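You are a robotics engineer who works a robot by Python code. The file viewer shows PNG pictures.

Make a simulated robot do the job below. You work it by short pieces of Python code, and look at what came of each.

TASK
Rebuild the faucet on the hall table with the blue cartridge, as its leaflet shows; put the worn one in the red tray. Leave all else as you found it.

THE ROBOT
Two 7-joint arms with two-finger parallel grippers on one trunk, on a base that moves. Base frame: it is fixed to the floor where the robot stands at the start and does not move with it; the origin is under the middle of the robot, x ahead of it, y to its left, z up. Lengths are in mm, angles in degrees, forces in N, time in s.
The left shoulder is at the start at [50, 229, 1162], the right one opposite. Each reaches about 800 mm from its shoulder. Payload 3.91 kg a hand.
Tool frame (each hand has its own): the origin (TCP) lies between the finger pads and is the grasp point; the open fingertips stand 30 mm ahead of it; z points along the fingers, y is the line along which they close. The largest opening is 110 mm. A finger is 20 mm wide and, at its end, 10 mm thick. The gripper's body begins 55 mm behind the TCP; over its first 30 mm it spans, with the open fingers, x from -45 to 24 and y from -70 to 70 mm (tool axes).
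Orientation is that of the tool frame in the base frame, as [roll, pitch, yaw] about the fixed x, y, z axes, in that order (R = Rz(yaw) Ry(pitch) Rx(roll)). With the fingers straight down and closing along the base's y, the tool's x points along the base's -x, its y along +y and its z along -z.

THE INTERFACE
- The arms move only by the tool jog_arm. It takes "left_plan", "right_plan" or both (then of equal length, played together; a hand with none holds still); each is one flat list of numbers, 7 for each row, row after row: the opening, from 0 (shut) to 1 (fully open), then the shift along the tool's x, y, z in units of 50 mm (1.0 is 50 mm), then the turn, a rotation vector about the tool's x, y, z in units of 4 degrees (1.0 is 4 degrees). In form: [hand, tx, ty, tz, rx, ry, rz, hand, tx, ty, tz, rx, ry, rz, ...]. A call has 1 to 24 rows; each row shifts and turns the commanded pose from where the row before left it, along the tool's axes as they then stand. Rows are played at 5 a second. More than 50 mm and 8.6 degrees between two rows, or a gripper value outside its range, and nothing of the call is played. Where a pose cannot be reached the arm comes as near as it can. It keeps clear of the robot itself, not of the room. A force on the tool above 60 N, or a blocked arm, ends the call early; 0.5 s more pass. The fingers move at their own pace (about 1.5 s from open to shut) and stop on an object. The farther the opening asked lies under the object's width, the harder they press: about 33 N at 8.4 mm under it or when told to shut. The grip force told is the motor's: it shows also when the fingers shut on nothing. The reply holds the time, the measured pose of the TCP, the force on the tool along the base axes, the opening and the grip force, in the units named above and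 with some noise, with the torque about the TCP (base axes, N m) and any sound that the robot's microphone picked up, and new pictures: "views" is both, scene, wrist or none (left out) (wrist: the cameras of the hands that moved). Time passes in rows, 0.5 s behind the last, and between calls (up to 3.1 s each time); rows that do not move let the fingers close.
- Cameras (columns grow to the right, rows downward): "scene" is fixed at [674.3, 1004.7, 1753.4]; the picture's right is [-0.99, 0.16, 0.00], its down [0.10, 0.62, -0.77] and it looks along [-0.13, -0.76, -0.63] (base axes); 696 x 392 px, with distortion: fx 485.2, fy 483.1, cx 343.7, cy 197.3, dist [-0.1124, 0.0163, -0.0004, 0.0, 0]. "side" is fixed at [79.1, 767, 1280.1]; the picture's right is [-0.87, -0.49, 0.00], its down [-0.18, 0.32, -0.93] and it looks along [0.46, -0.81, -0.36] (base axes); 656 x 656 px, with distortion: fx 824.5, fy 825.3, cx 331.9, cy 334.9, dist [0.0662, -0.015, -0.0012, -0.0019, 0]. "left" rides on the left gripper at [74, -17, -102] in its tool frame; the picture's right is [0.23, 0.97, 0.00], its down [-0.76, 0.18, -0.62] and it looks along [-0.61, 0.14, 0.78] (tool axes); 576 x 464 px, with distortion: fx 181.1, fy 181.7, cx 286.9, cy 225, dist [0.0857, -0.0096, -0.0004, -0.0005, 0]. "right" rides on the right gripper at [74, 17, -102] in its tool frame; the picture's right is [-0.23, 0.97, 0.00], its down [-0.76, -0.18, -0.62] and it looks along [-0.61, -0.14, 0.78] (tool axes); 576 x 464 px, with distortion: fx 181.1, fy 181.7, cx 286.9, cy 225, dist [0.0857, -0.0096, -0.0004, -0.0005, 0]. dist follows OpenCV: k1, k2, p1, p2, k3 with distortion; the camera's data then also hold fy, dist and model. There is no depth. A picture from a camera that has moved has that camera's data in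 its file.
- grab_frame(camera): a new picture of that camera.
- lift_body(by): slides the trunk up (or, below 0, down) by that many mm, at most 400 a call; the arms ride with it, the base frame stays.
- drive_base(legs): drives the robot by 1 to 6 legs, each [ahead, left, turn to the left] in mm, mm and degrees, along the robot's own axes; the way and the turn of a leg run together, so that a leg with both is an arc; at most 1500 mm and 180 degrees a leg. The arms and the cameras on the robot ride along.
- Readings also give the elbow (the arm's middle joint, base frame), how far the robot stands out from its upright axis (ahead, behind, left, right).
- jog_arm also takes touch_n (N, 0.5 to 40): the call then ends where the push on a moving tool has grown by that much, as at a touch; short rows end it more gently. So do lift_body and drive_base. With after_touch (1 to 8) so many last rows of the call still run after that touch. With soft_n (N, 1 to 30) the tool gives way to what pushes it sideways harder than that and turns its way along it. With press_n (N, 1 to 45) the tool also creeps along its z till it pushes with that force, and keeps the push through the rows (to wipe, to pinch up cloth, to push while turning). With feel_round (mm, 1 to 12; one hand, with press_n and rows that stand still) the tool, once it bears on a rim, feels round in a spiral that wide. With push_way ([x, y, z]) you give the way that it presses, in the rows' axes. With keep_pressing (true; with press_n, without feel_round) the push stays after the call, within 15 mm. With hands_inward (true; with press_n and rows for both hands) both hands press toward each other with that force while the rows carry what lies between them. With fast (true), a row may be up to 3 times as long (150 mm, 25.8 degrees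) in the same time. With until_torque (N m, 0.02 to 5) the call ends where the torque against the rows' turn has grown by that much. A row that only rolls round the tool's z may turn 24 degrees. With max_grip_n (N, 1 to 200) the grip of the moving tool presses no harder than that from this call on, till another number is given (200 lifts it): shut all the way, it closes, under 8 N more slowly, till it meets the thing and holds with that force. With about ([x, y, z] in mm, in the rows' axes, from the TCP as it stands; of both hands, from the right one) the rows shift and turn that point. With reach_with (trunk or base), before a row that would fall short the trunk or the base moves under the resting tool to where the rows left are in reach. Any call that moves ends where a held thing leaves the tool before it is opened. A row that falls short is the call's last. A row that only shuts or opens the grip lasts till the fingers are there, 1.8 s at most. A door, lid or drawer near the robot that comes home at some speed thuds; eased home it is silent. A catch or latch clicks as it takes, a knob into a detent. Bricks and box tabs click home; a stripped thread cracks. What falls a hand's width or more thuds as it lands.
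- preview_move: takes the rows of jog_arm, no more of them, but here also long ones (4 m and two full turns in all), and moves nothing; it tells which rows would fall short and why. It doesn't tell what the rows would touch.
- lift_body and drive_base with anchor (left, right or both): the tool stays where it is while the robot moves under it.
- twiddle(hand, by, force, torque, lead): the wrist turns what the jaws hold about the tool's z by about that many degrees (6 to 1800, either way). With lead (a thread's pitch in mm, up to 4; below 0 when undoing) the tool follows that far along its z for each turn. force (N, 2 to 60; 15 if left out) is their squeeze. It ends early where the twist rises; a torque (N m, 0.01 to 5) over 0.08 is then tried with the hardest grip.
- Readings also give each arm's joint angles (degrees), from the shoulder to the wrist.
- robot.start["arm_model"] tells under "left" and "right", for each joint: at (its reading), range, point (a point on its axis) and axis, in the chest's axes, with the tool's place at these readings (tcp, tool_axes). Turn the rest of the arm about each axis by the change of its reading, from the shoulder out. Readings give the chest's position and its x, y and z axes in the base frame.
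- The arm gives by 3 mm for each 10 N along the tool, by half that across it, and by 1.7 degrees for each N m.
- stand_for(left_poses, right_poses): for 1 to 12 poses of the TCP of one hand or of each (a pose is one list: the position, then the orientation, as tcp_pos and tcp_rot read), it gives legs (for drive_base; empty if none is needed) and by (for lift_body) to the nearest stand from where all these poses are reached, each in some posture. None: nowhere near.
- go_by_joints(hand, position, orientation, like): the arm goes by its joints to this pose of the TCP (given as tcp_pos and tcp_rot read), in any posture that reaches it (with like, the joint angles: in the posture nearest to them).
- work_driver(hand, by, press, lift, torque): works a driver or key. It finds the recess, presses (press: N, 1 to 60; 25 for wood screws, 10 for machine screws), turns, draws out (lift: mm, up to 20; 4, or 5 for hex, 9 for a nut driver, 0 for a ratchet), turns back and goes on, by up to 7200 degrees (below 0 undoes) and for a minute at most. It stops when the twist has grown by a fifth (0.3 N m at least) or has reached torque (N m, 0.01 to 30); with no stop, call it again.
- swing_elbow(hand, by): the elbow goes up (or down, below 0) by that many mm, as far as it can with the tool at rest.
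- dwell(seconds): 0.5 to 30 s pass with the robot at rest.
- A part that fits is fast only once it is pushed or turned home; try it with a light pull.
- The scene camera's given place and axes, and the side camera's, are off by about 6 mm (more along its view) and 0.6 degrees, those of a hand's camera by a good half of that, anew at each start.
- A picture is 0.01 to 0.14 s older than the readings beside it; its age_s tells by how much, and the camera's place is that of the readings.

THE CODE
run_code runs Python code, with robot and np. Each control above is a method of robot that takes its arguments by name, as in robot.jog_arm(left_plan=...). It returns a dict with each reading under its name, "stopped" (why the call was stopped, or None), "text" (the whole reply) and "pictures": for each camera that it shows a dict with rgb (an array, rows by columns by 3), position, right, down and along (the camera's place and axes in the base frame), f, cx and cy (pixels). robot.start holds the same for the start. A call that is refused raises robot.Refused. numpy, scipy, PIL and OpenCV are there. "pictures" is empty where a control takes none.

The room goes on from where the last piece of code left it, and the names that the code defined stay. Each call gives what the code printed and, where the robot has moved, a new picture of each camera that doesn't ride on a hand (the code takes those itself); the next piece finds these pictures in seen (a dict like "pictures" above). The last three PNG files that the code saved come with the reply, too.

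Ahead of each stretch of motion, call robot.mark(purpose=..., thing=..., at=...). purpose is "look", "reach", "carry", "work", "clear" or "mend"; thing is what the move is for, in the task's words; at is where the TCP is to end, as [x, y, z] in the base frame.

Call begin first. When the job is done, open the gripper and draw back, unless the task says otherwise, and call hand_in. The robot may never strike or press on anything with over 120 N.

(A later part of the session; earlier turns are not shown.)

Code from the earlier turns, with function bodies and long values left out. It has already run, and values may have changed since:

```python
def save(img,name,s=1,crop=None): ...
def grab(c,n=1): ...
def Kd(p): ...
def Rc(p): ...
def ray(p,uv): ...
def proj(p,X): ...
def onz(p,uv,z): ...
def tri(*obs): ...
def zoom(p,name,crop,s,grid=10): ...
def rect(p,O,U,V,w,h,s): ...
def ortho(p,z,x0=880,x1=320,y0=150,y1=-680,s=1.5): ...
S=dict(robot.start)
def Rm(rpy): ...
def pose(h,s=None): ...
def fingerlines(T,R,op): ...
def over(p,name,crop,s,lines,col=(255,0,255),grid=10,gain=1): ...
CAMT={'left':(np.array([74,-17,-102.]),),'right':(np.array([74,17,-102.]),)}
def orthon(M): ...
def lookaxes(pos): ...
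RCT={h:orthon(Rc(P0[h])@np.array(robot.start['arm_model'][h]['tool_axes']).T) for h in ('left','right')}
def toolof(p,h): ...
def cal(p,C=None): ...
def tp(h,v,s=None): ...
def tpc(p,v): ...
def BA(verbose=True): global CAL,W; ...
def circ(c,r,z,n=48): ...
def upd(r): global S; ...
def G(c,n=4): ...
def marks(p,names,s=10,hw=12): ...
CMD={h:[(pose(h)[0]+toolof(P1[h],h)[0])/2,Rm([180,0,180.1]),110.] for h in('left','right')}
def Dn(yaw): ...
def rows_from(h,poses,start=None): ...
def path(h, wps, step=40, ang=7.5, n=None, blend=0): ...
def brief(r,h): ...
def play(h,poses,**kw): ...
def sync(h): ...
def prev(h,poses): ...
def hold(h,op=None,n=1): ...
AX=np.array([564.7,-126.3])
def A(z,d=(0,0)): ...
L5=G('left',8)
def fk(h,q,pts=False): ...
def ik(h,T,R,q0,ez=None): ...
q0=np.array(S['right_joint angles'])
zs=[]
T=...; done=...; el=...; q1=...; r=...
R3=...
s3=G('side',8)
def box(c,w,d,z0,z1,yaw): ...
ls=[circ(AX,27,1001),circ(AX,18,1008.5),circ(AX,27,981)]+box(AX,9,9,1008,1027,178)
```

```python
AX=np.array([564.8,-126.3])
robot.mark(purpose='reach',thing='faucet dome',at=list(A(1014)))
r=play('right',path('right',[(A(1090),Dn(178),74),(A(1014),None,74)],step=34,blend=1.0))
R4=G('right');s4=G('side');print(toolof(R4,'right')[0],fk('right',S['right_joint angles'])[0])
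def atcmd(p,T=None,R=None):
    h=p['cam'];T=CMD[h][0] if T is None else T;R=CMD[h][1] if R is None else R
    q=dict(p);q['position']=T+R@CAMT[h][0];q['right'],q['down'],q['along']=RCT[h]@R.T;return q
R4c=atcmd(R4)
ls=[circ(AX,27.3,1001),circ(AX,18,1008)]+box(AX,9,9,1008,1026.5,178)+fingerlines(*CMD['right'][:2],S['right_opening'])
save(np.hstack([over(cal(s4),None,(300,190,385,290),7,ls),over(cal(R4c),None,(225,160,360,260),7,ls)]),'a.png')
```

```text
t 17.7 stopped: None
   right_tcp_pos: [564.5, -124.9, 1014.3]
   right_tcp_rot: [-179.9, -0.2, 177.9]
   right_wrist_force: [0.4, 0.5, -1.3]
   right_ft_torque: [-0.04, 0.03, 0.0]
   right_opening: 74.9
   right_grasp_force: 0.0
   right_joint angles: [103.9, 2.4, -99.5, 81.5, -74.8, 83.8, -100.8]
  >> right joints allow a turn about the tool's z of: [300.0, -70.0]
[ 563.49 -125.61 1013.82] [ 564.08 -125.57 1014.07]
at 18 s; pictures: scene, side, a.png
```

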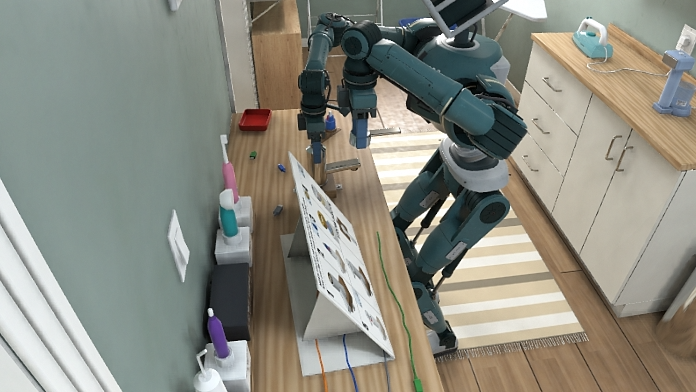

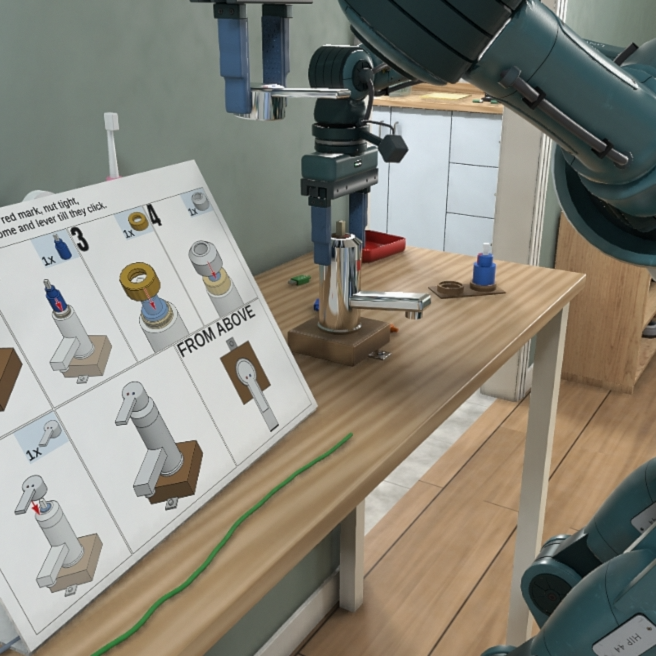

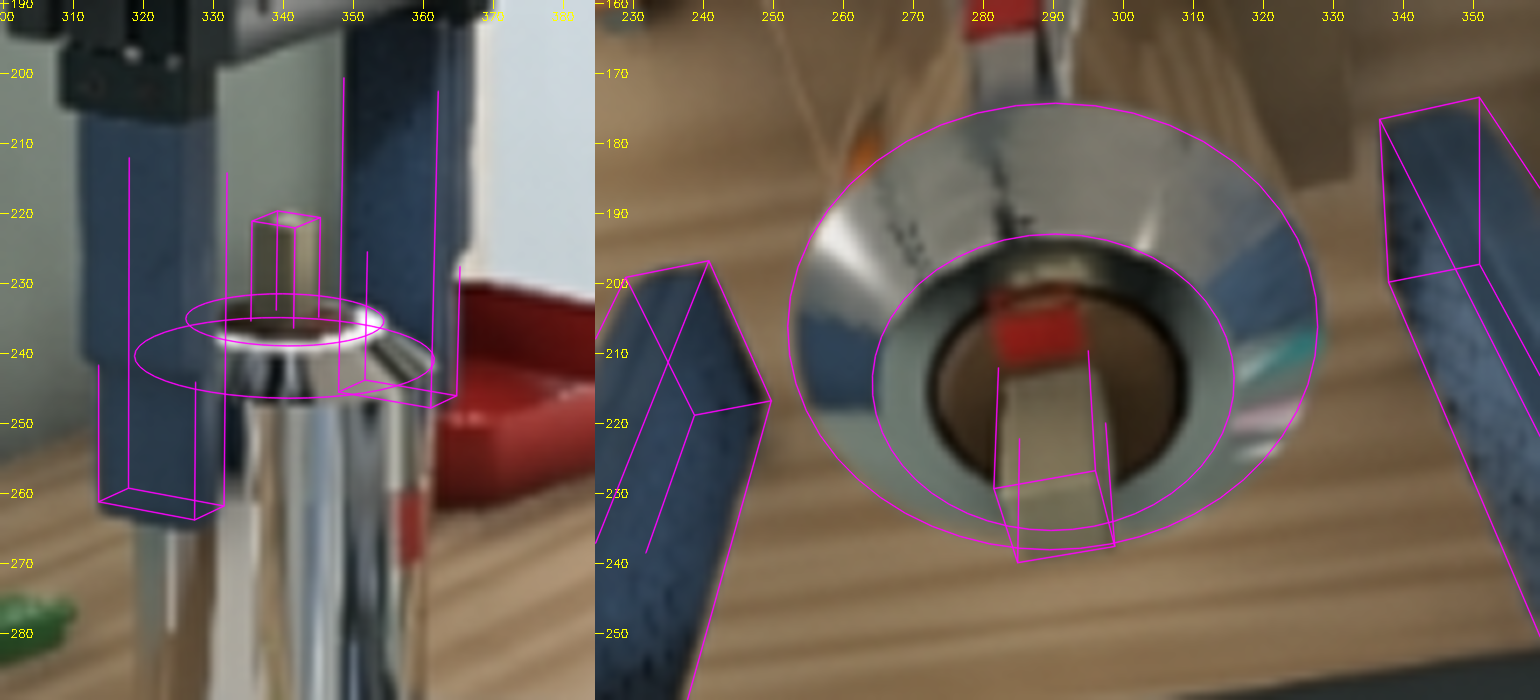

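```python
robot.mark(purpose='work',thing='faucet dome',at=list(A(1027)))
r=play('right',[(A(1014.8),Dn(178),0)]*3)
R5=G('right');s5=G('side')
if 50<S['right_opening']<58 and np.linalg.norm(S['right_wrist_force'])<15:
    r=play('right',[(A(1014.8+d),Dn(178),0) for d in (1.5,3,4.5,6,8,10,12)])
R6=G('right');s6=G('side')
save(np.hstack([zoom(s6,None,(300,170,385,290),5),zoom(R5,None,(230,150,350,270),5),zoom(R6,None,(230,150,350,270),5)]),'a.png')
```

```text
t 18.9 stopped: None
   right_tcp_pos: [564.0, -126.4, 1014.9]
   right_tcp_rot: [179.8, -0.1, 178.1]
   right_wrist_force: [-0.4, -0.1, 0.7]
   right_mean force: [-0.83, -0.25, 0.1]
   right_ft_torque: [0.03, 0.01, -0.02]
   right_opening: 54.2
   right_grasp_force: 33.6
   right_joint angles: [104.8, 2.6, -100.4, 81.9, -73.8, 82.7, -101.1]
  >> right joints allow a turn about the tool's z of: [300.0, -70.0]
  >> heard: pop
t 20.8 stopped: None
   right_tcp_pos: [564.9, -125.9, 1025.7]
   right_tcp_rot: [-179.8, -0.1, 178.1]
   right_wrist_force: [-1.0, 1.3, -3.9]
   right_ft_torque: [-0.1, -0.02, 0.03]
   right_opening: 54.2
   right_grasp_force: 33.0
   right_joint angles: [105.6, 2.4, -99.7, 81.4, -73.1, 83.9, -101.3]
  >> right joints allow a turn about the tool's z of: [300.0, -70.0]
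at 21 s; pictures: scene, side, a.png
```

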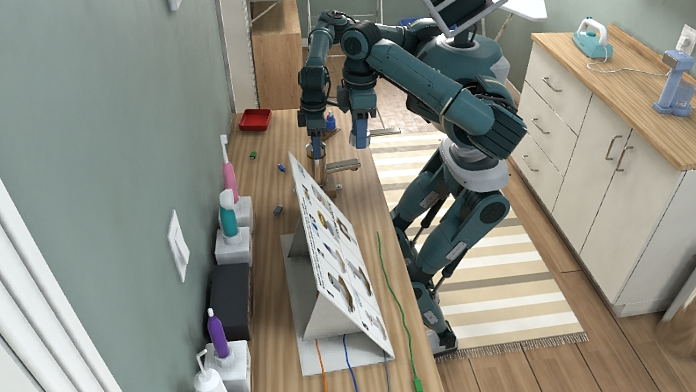

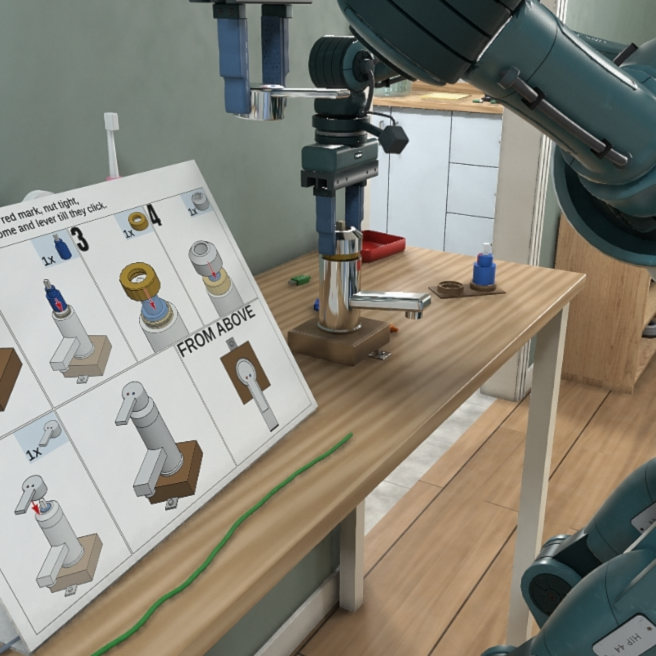

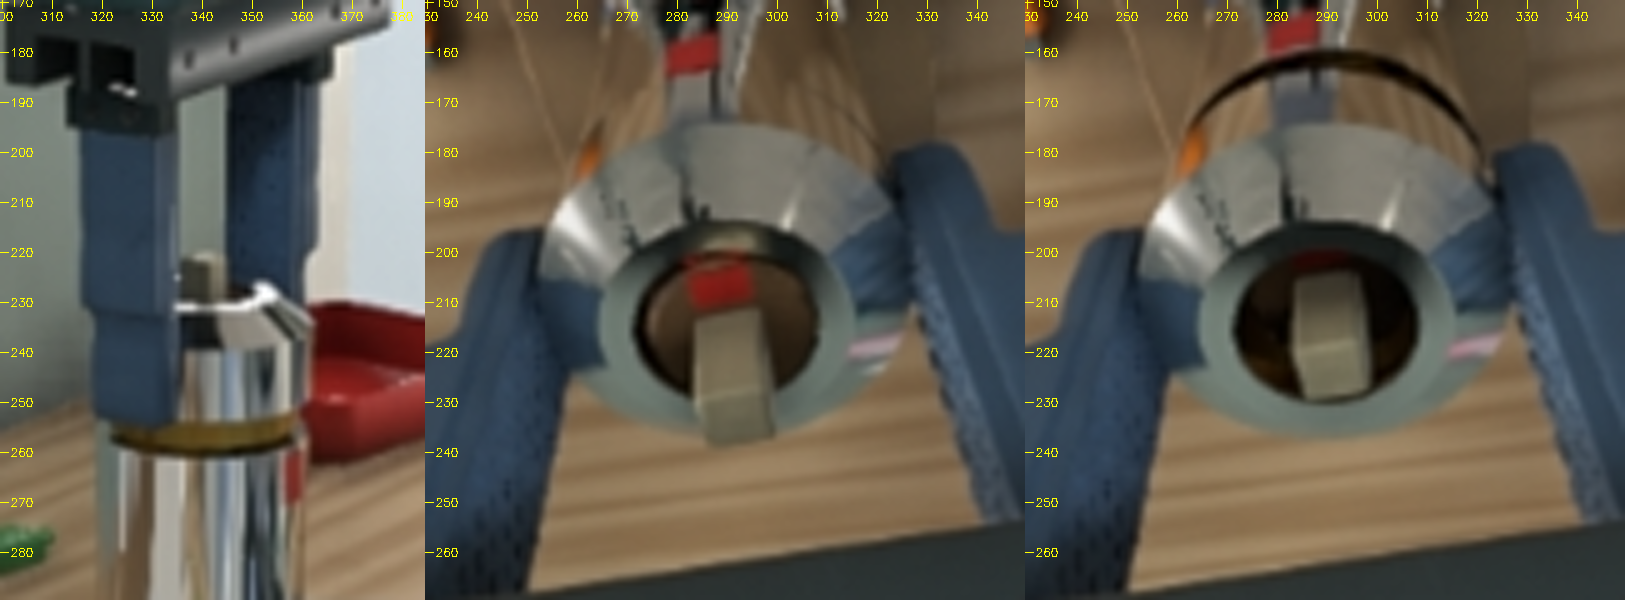

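```python
def chain(h,pre,wps,**kw):
    sv=list(CMD[h])
    if pre: CMD[h]=list(pre[-1])
    pp=path(h,wps,**kw);CMD[h]=sv;return pre+pp
DOME=np.array([600,-320.])
def Z(xy,z): return np.array([xy[0],xy[1],z],float)
robot.mark(purpose='carry',thing='faucet dome',at=list(Z(DOME,888.5)))
pre=[(A(z),Dn(178),0) for z in (1030,1035,1043,1056)]
r=play('right',chain('right',pre,[(A(1095),None,0),(Z([580,-215],1085),None,0),(Z(DOME,960),None,0),(Z(DOME,897),None,0)],step=36,blend=.8))
if not r['stopped']:
    r=play('right',[(Z(DOME,z),Dn(178),0) for z in np.arange(895,883,-1.5)],touch_n=3)
R7=G('right');s7=G('side',6);L7=G('left')
save(np.hstack([zoom(s7,None,(300,200,420,330),6),zoom(R7,None,(230,140,350,270),6)]),'a.png')
```

```text
t 24.3 stopped: None
   right_tcp_pos: [599.9, -321.7, 896.9]
   right_tcp_rot: [-179.9, 0.0, 178.0]
   right_wrist_force: [-0.1, 0.0, 0.5]
   right_ft_torque: [0.05, 0.04, 0.0]
   right_opening: 54.2
   right_grasp_force: 32.7
   right_joint angles: [94.2, 32.2, -109.1, 95.6, -88.0, 72.8, -115.4]
  >> right joints allow a turn about the tool's z of: [290.0, -50.0]
t 26.1 stopped: stopped in row 7 (right hand): the force on the tool changed by as much as was asked; the commanded pose now lies on the row's line, as far along as the tool got
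   right_tcp_pos: [600.0, -319.8, 889.2]
   right_tcp_rot: [-179.9, 0.0, 178.2]
   right_wrist_force: [-0.1, -1.1, 0.0]
   right_ft_torque: [-0.02, -0.03, -0.01]
   right_opening: 54.2
   right_grasp_force: 32.8
   right_joint angles: [93.3, 31.7, -109.3, 95.1, -88.6, 72.2, -115.3]
  >> right joints allow a turn about the tool's z of: [290.0, -50.0]
  >> stopped in row 7 (right hand): the force on the tool changed by as much as was asked; the commanded pose now lies on the row's line, as far along as the tool got
at 26 s; pictures: scene, side, a.png
```

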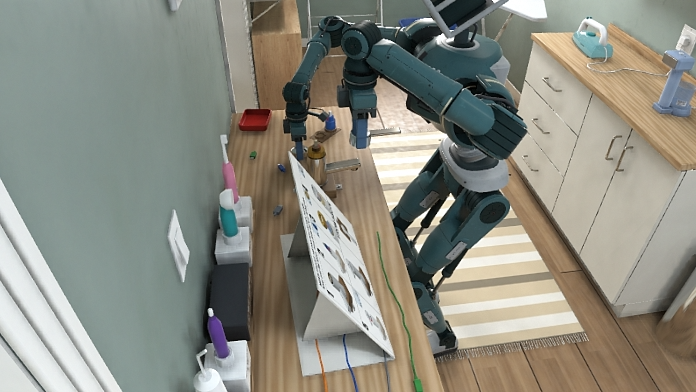

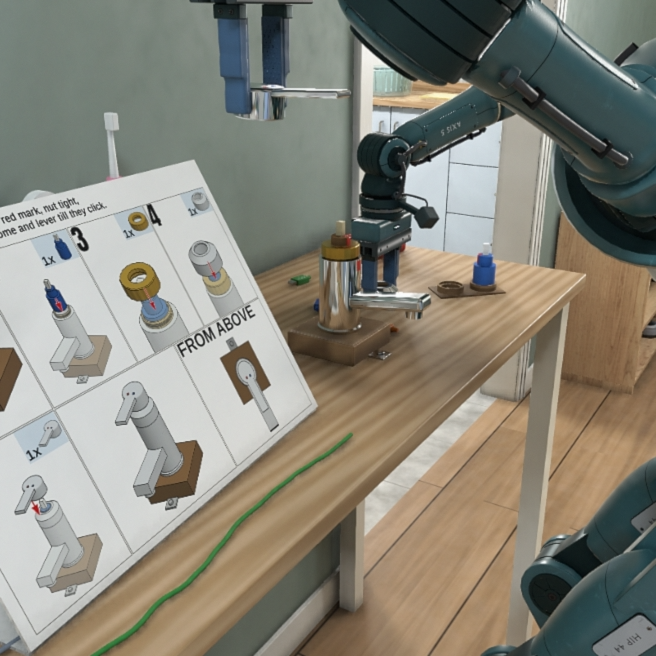

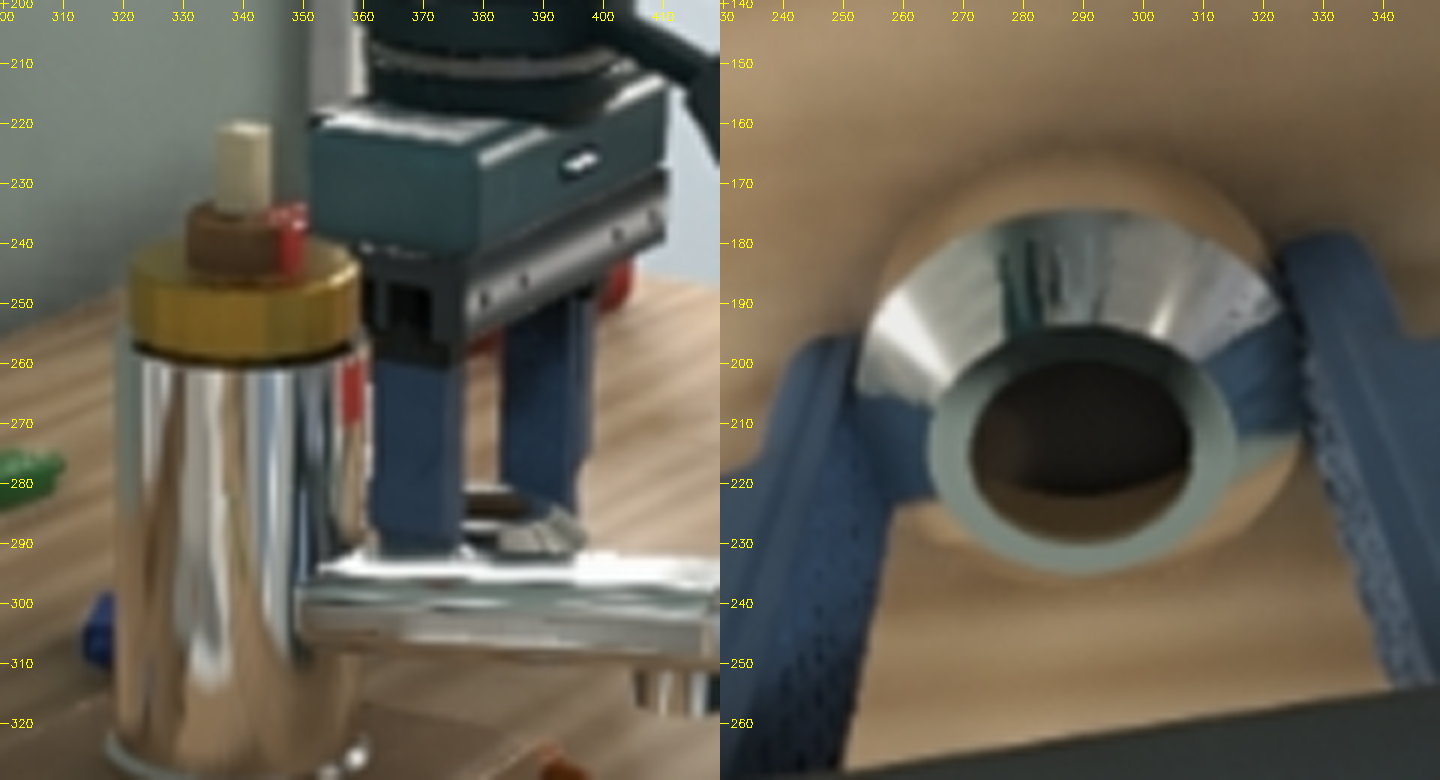

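```python
DOME_Z=888.8
CMD['right']=[Z(DOME,DOME_Z),Dn(178),0]
robot.mark(purpose='clear',thing='faucet dome',at=list(Z(DOME,DOME_Z)))
r=play('right',hold('right',68))
robot.mark(purpose='reach',thing='faucet nut',at=list(A(1015.3)))
r=play('right',path('right',[(Z(DOME,960),None,68),(Z([580,-225],1085),Dn(140),68),(A(1090),Dn(118),66),(A(1015.3),None,66)],step=38,blend=.8))
R8=atcmd(G('right'));s8=G('side');print(fk('right',S['right_joint angles'])[0])
ls=[circ(AX,24.6,997.5),circ(AX,24.6,982.5),circ(AX,12,1008)]+box(AX,9,9,1008,1026.5,178)+fingerlines(*CMD['right'][:2],S['right_opening'])
save(np.hstack([over(cal(s8),None,(300,190,385,290),7,ls),over(cal(R8),None,(225,160,360,260),7,ls)]),'a.png')
```

```text
t 26.7 stopped: None
   right_tcp_pos: [600.0, -319.8, 889.2]
   right_tcp_rot: [-179.9, 0.0, 178.2]
   right_wrist_force: [1.0, 0.5, 0.2]
   right_mean force: [-0.08, 0.16, 0.26]
   right_ft_torque: [0.0, 0.02, -0.01]
   right_opening: 68.0
   right_grasp_force: 0.0
   right_joint angles: [93.3, 31.6, -109.3, 95.1, -88.6, 72.3, -115.2]
  >> right joints allow a turn about the tool's z of: [290.0, -50.0]
t 29.7 stopped: None
   right_tcp_pos: [564.4, -126.0, 1018.2]
   right_tcp_rot: [-179.9, 0.1, 117.8]
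   right_wrist_force: [0.4, 0.3, -0.2]
   right_ft_torque: [-0.01, 0.02, 0.02]
   right_opening: 68.0
   right_grasp_force: 0.0
   right_joint angles: [107.9, 1.8, -103.8, 81.6, -69.9, 80.3, -41.9]
  >> right joints allow a turn about the tool's z of: [240.0, -130.0]
[ 563.39 -125.47 1017.91]
at 30 s; pictures: scene, side, a.png
```

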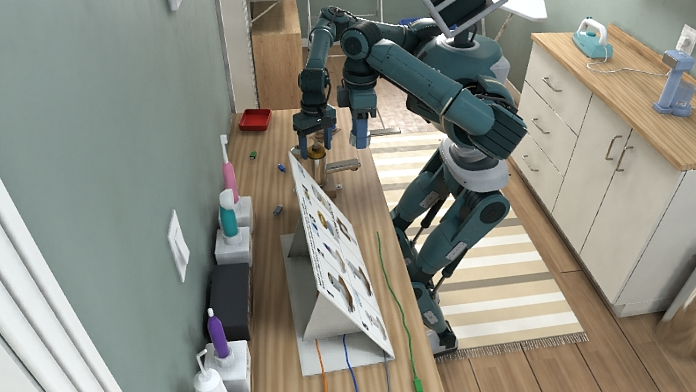

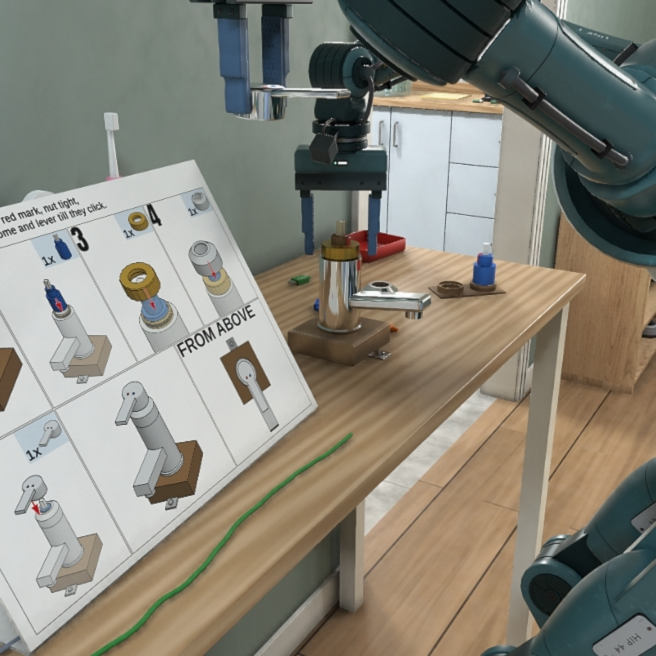

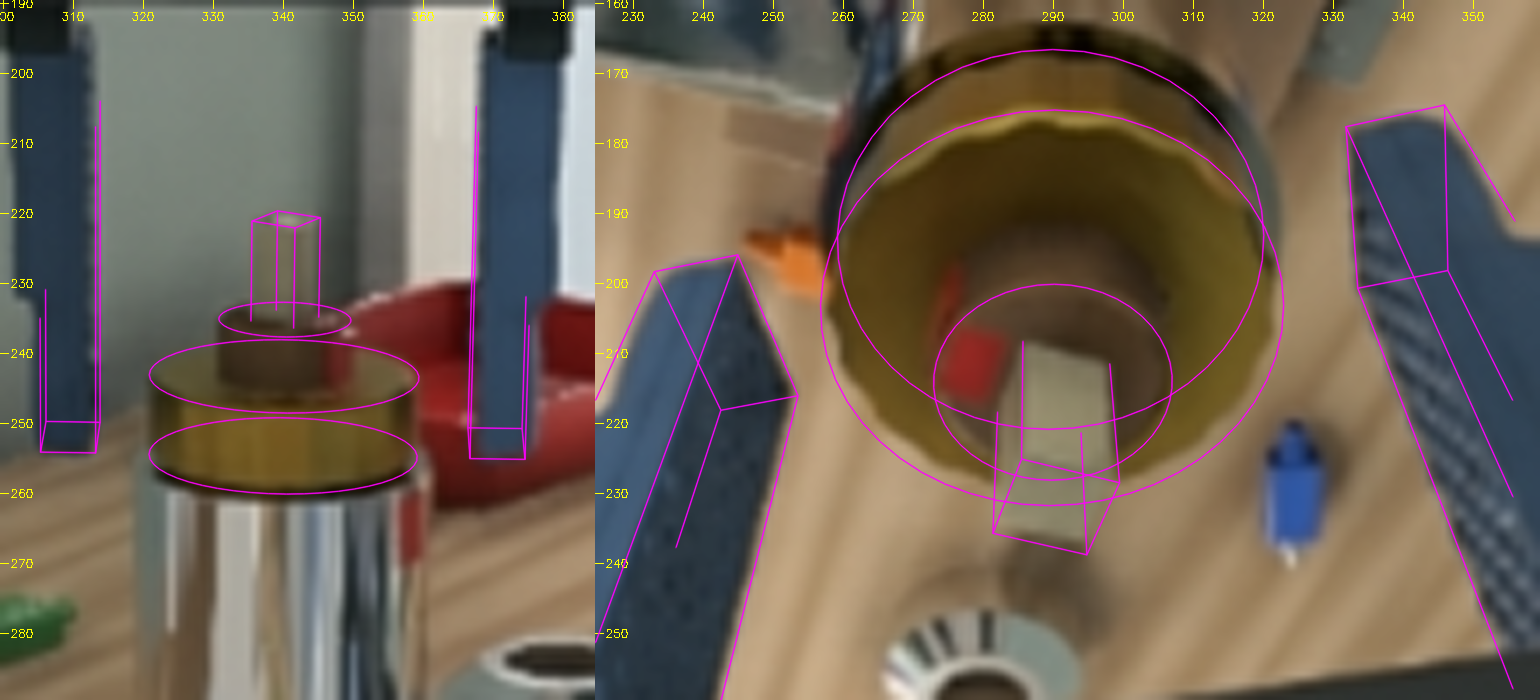

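```python
print(S['chest position'],S['trunk travel left (down, up)'])
CMD['right'][0]=CMD['right'][0]+np.array([-.6,.2,1.5])
robot.mark(purpose='work',thing='faucet nut',at=list(A(1015.3)))
r=play('right',[(A(1015.3),Dn(118),0)]*4)
print(fk('right',S['right_joint angles'])[0],S['chest position'])
R9=atcmd(G('right'));s9=G('side')
ls=[circ(AX,24.2,997.5),circ(AX,12,1008)]+box(AX,9,9,1008,1026.5,178)
save(np.hstack([over(cal(s9),None,(300,190,385,290),7,fingerlines(*CMD['right'][:2],S['right_opening'])),over(cal(R9),None,(225,160,360,260),7,ls)]),'a.png')
```

```text
[126.4, -190.5, 1161.9] [-382.0, 121.0]
t 30.8 stopped: None
   right_tcp_pos: [565.2, -127.4, 1016.0]
   right_tcp_rot: [-179.9, 0.1, 117.8]
   right_wrist_force: [0.0, 0.2, 0.2]
   right_mean force: [0.22, -0.33, 0.29]
   right_ft_torque: [-0.03, 0.14, -0.06]
   right_opening: 47.5
   right_grasp_force: 32.9
   right_joint angles: [107.8, 1.9, -103.9, 81.6, -70.1, 80.2, -41.9]
  >> right joints allow a turn about the tool's z of: [240.0, -130.0]
[ 564.49 -126.32 1016.88] [126.3, -190.5, 1161.9]
at 31 s; pictures: scene, side, a.png
```

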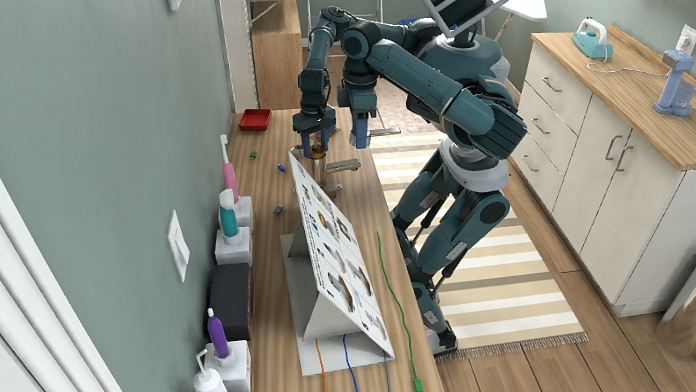

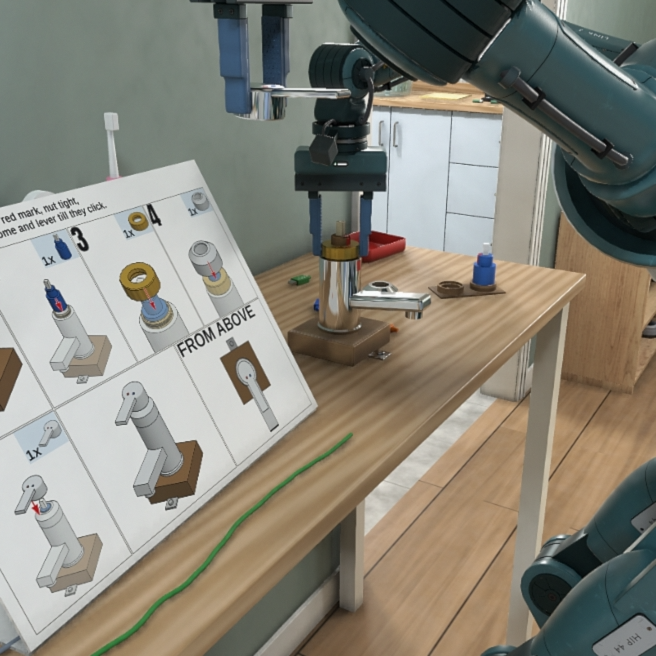

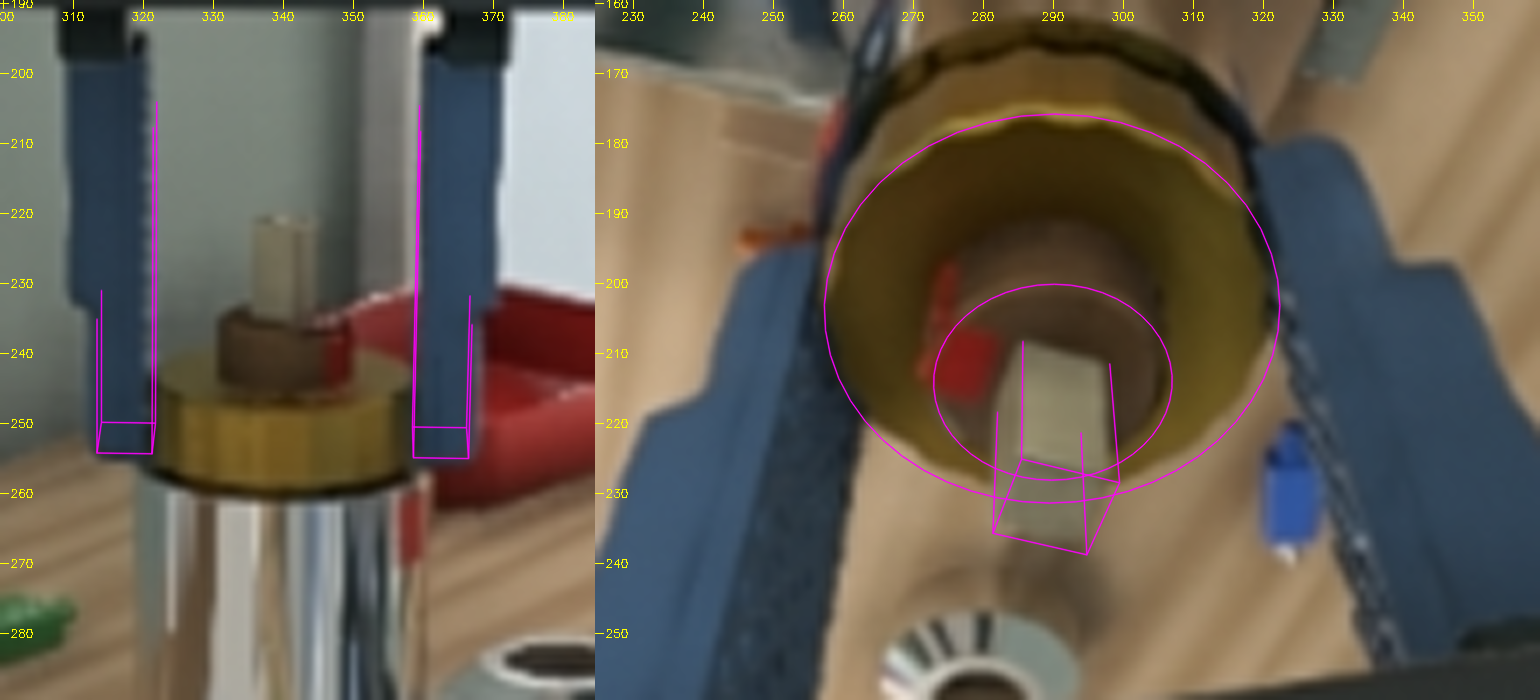

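```python
robot.mark(purpose='work',thing='faucet nut',at=list(A(1022)))
r=upd(robot.twiddle(hand='right',by=-1440,force=25,torque=1.5,lead=-2));brief(r,'right')
print(fk('right',S['right_joint angles'])[0])
R10=G('right');s10=G('side');print(toolof(R10,'right')[0])
save(np.hstack([zoom(s10,None,(300,190,385,290),7),zoom(R10,None,(225,160,360,260),7)]),'a.png')
```

```text
t 83.1 stopped: it has come off its thread and is still held
   right_tcp_pos: [564.3, -123.2, 1027.3]
   right_tcp_rot: [179.9, 0.2, -131.8]
   right_wrist_force: [0.9, -0.1, -0.5]
   right_ft_torque: [0.02, 0.01, 0.01]
   right_opening: 47.6
   right_grasp_force: 21.6
   right_joint angles: [94.1, 3.0, -84.8, 81.7, -86.8, 95.6, -149.0]
  >> fingers rolled: -1190.0
  >> strokes: 8
  >> stopped: it has come off its thread and is still held
[ 563.04 -124.38 1027.6 ]
[ 562.23 -124.37 1027.01]
at 83 s; pictures: scene, side, a.png
```

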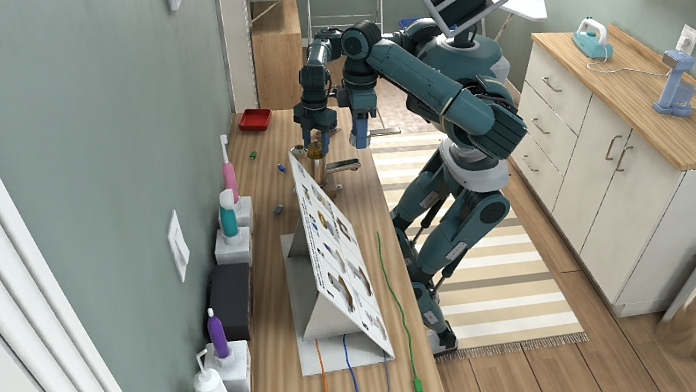

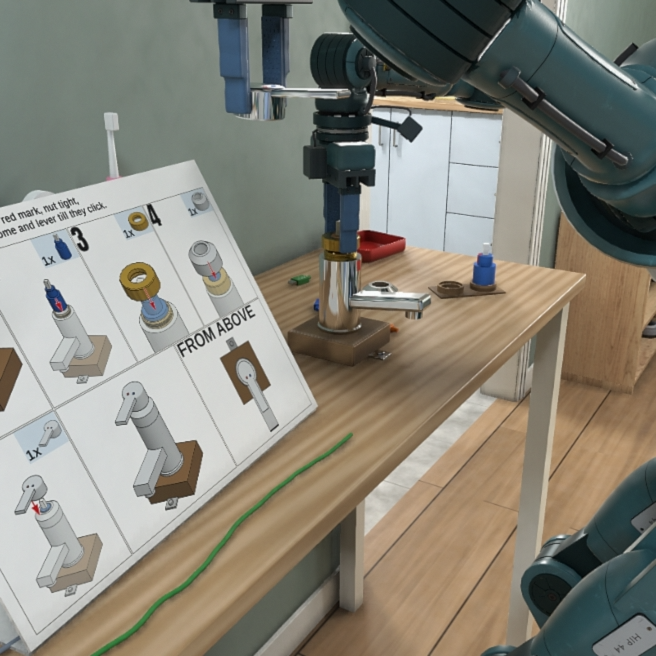

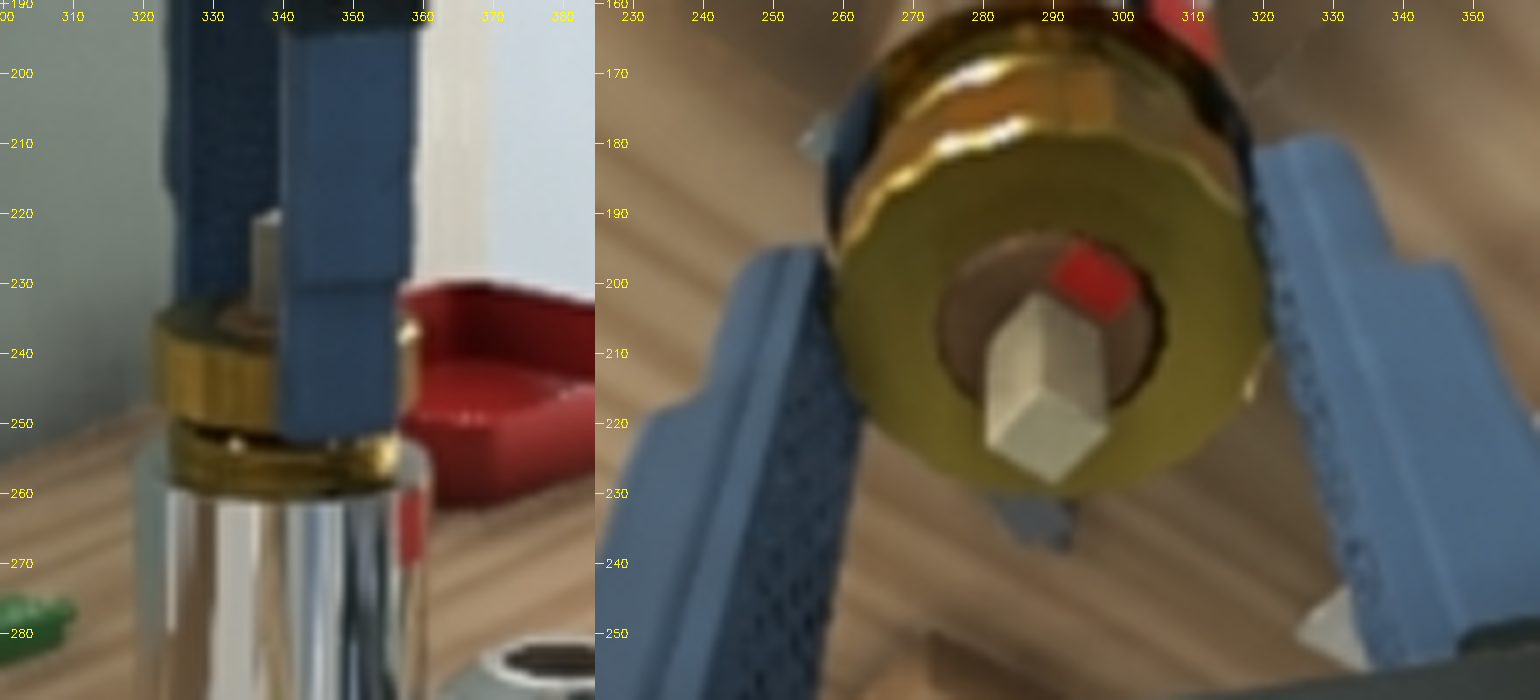

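```python
c0=np.array([563.4,-124.0,1027.3]);CMD['right']=[c0.copy(),Dn(228.1),0]
NUT=np.array([505,-292.])
robot.mark(purpose='carry',thing='faucet nut',at=list(Z(NUT,890)))
pre=[(Z(c0,z),Dn(228.1),0) for z in (1030,1035,1043,1056)]
r=play('right',chain('right',pre,[(Z(c0,1092),None,0),(Z([535,-215],1080),Dn(200),0),(Z(NUT,970),Dn(178),0),(Z(NUT,897),None,0)],step=36,blend=.8),max_grip_n=200)
if not r['stopped']:
    r=play('right',[(Z(NUT,z),Dn(178),0) for z in np.arange(895,883,-1.5)],touch_n=3)
R11=G('right');s11=G('side',6);L11=G('left')
save(np.hstack([zoom(s11,None,(310,205,375,285),10),zoom(R11,None,(245,160,335,240),10)]),'a.png')
zoom(s11,'b.png',(460,232,510,298),14)
save(R11,'c.png',2)
```

```text
t 86.7 stopped: None
   right_tcp_pos: [506.3, -292.3, 895.9]
   right_tcp_rot: [179.7, 0.1, 178.2]
   right_wrist_force: [-0.3, -0.4, -0.3]
   right_ft_torque: [-0.02, -0.02, 0.01]
   right_opening: 47.5
   right_grasp_force: 32.8
   right_joint angles: [81.0, 36.1, -94.4, 115.6, -100.9, 84.1, -97.8]
  >> right joints allow a turn about the tool's z of: [280.0, -70.0]
t 88.3 stopped: stopped in row 6 (right hand): the force on the tool changed by as much as was asked; the commanded pose now lies on the row's line, as far along as the tool got
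   right_tcp_pos: [507.6, -293.0, 891.0]
   right_tcp_rot: [179.7, 0.1, 178.2]
   right_wrist_force: [-0.7, -0.6, -0.3]
   right_ft_torque: [-0.02, 0.0, 0.0]
   right_opening: 47.5
   right_grasp_force: 32.9
   right_joint angles: [80.4, 36.0, -94.8, 115.3, -101.6, 83.6, -97.9]
  >> right joints allow a turn about the tool's z of: [280.0, -70.0]
  >> stopped in row 6 (right hand): the force on the tool changed by as much as was asked; the commanded pose now lies on the row's line, as far along as the tool got
at 88 s; pictures: scene, side, a.png, b.png, c.png
```

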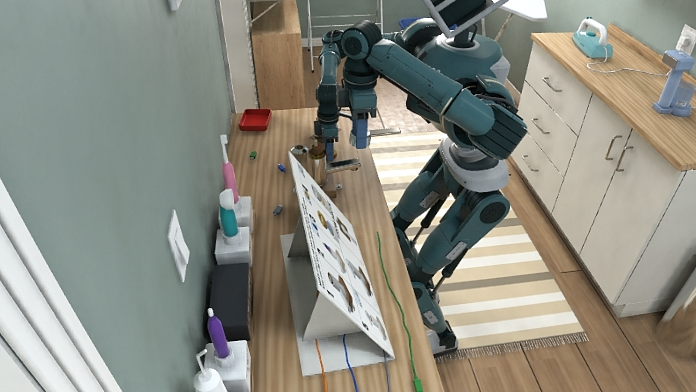

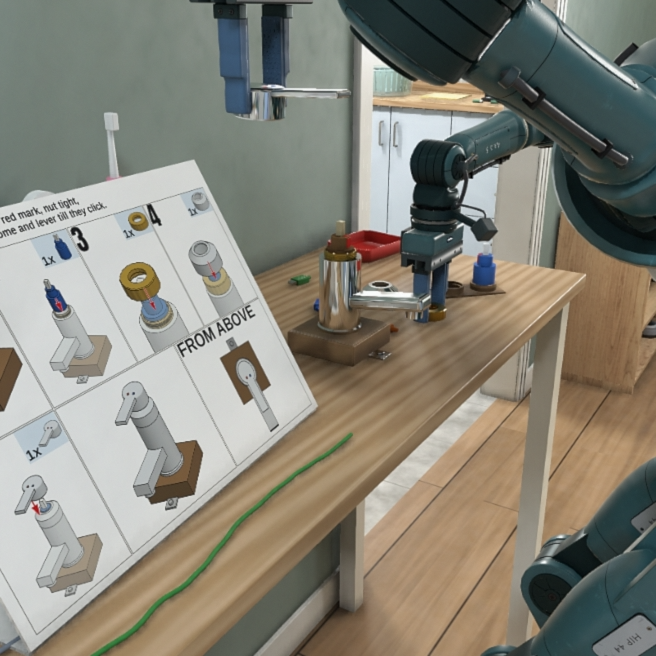

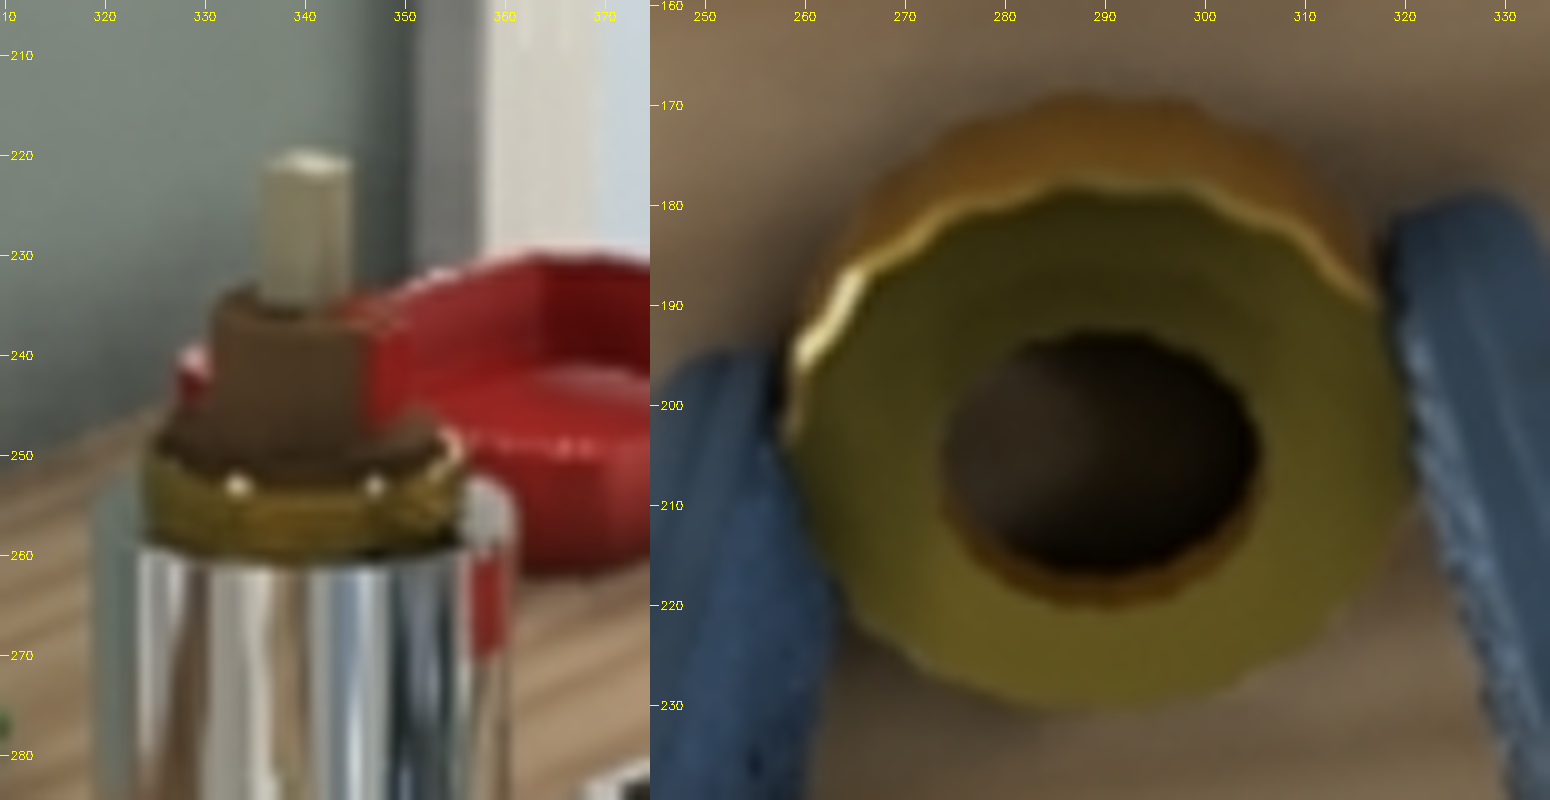

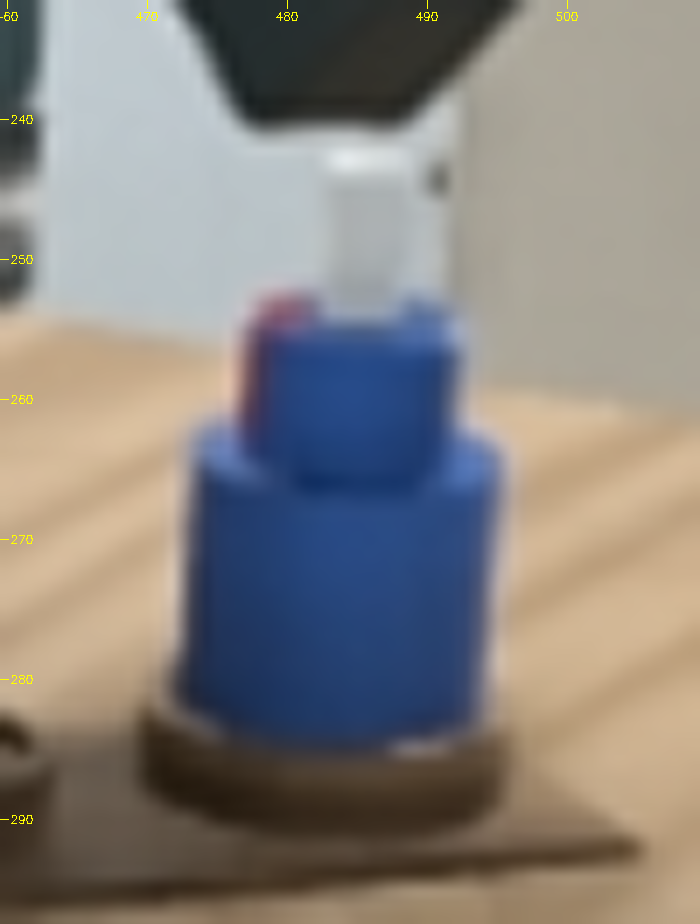

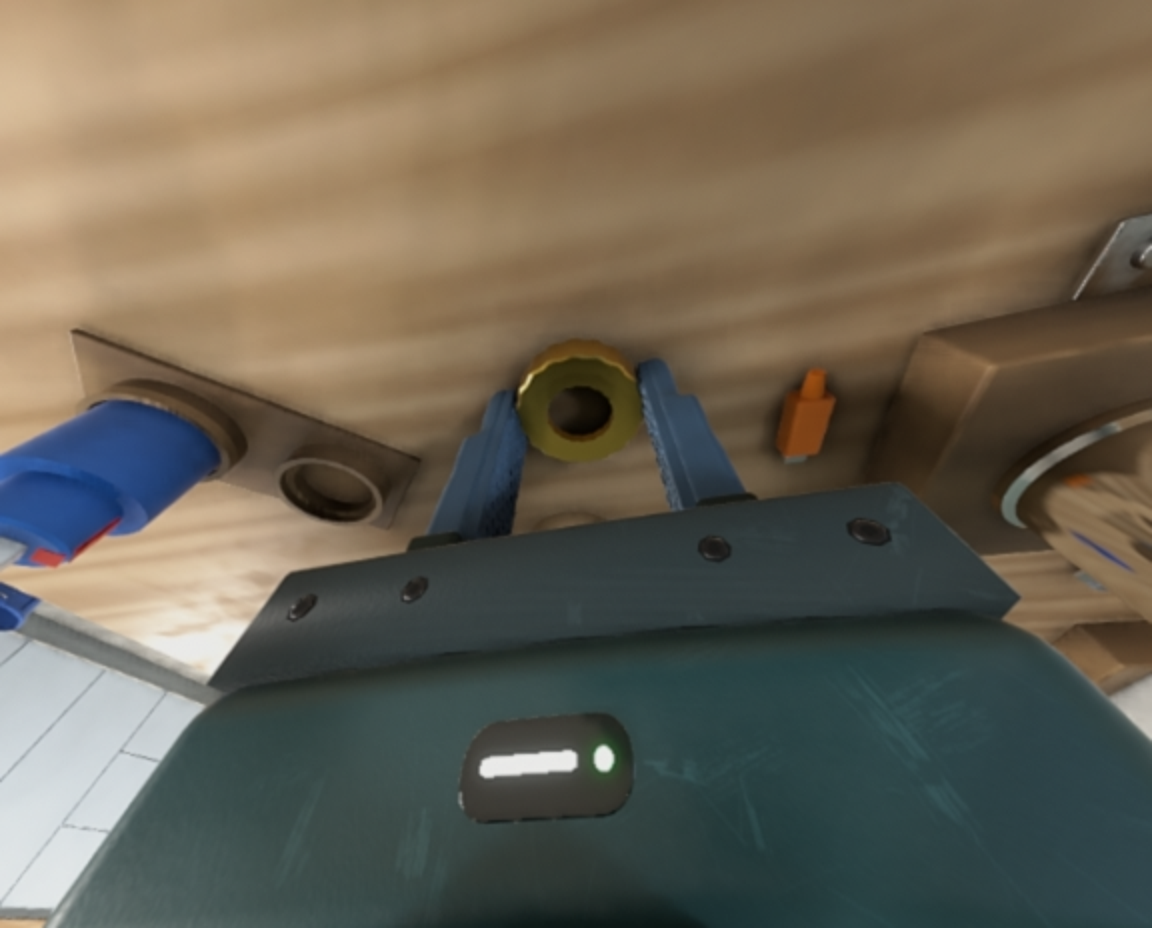

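```python
NUT=np.array([506.6,-292.8]);NUT_Z=890.5
CMD['right']=[Z(NUT,NUT_Z),Dn(178.1),0]
robot.mark(purpose='clear',thing='faucet nut',at=list(Z(NUT,NUT_Z)))
r=play('right',hold('right',60))
robot.mark(purpose='reach',thing='worn cartridge',at=list(A(1025.5)))
r=play('right',path('right',[(Z(NUT,965),None,60),(Z([535,-220],1080),Dn(178),48),(A(1092),None,42),(A(1025.5),None,42)],step=38,blend=.8))
R12=atcmd(G('right'));s12=G('side');print(fk('right',S['right_joint angles'])[0])
def cartlines(c,top,yaw):
    u=np.array([np.cos(np.radians(yaw)),np.sin(np.radians(yaw))])
    return [circ(c,17.5,top-34.5),circ(c,12,top-18.5)]+box(c,9,9,top-18.5,top,yaw)+box(np.array(c[:2])+8.3*u,6.5,8,top-18.5,top-18.3,yaw)[:1]
ls=cartlines(AX,1026.5,178)
save(np.hstack([over(cal(s12),None,(305,200,375,280),9,ls+fingerlines(*CMD['right'][:2],S['right_opening'])),over(cal(R12),None,(245,160,340,240),9,ls)]),'a.png')
```

```text
t 88.9 stopped: None
   right_tcp_pos: [508.0, -293.5, 889.8]
   right_tcp_rot: [179.7, 0.1, 178.2]
   right_wrist_force: [-0.8, 0.3, 0.1]
   right_mean force: [-0.08, 0.28, 0.11]
   right_ft_torque: [0.0, -0.02, -0.01]
   right_opening: 59.4
   right_grasp_force: 0.0
   right_joint angles: [80.4, 36.0, -94.8, 115.1, -101.6, 83.6, -98.0]
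  >> right joints allow a turn about the tool's z of: [280.0, -70.0]
t 91.7 stopped: None
   right_tcp_pos: [562.9, -125.6, 1024.8]
   right_tcp_rot: [179.9, 0.0, 178.3]
   right_wrist_force: [0.2, 0.3, 1.1]
   right_ft_torque: [0.01, 0.0, 0.01]
   right_opening: 41.0
   right_grasp_force: 0.0
   right_joint angles: [94.3, 2.9, -85.6, 81.6, -86.4, 95.0, -99.2]
  >> right joints allow a turn about the tool's z of: [270.0, -70.0]
[ 562.77 -123.93 1024.59]
at 92 s; pictures: scene, side, a.png
```

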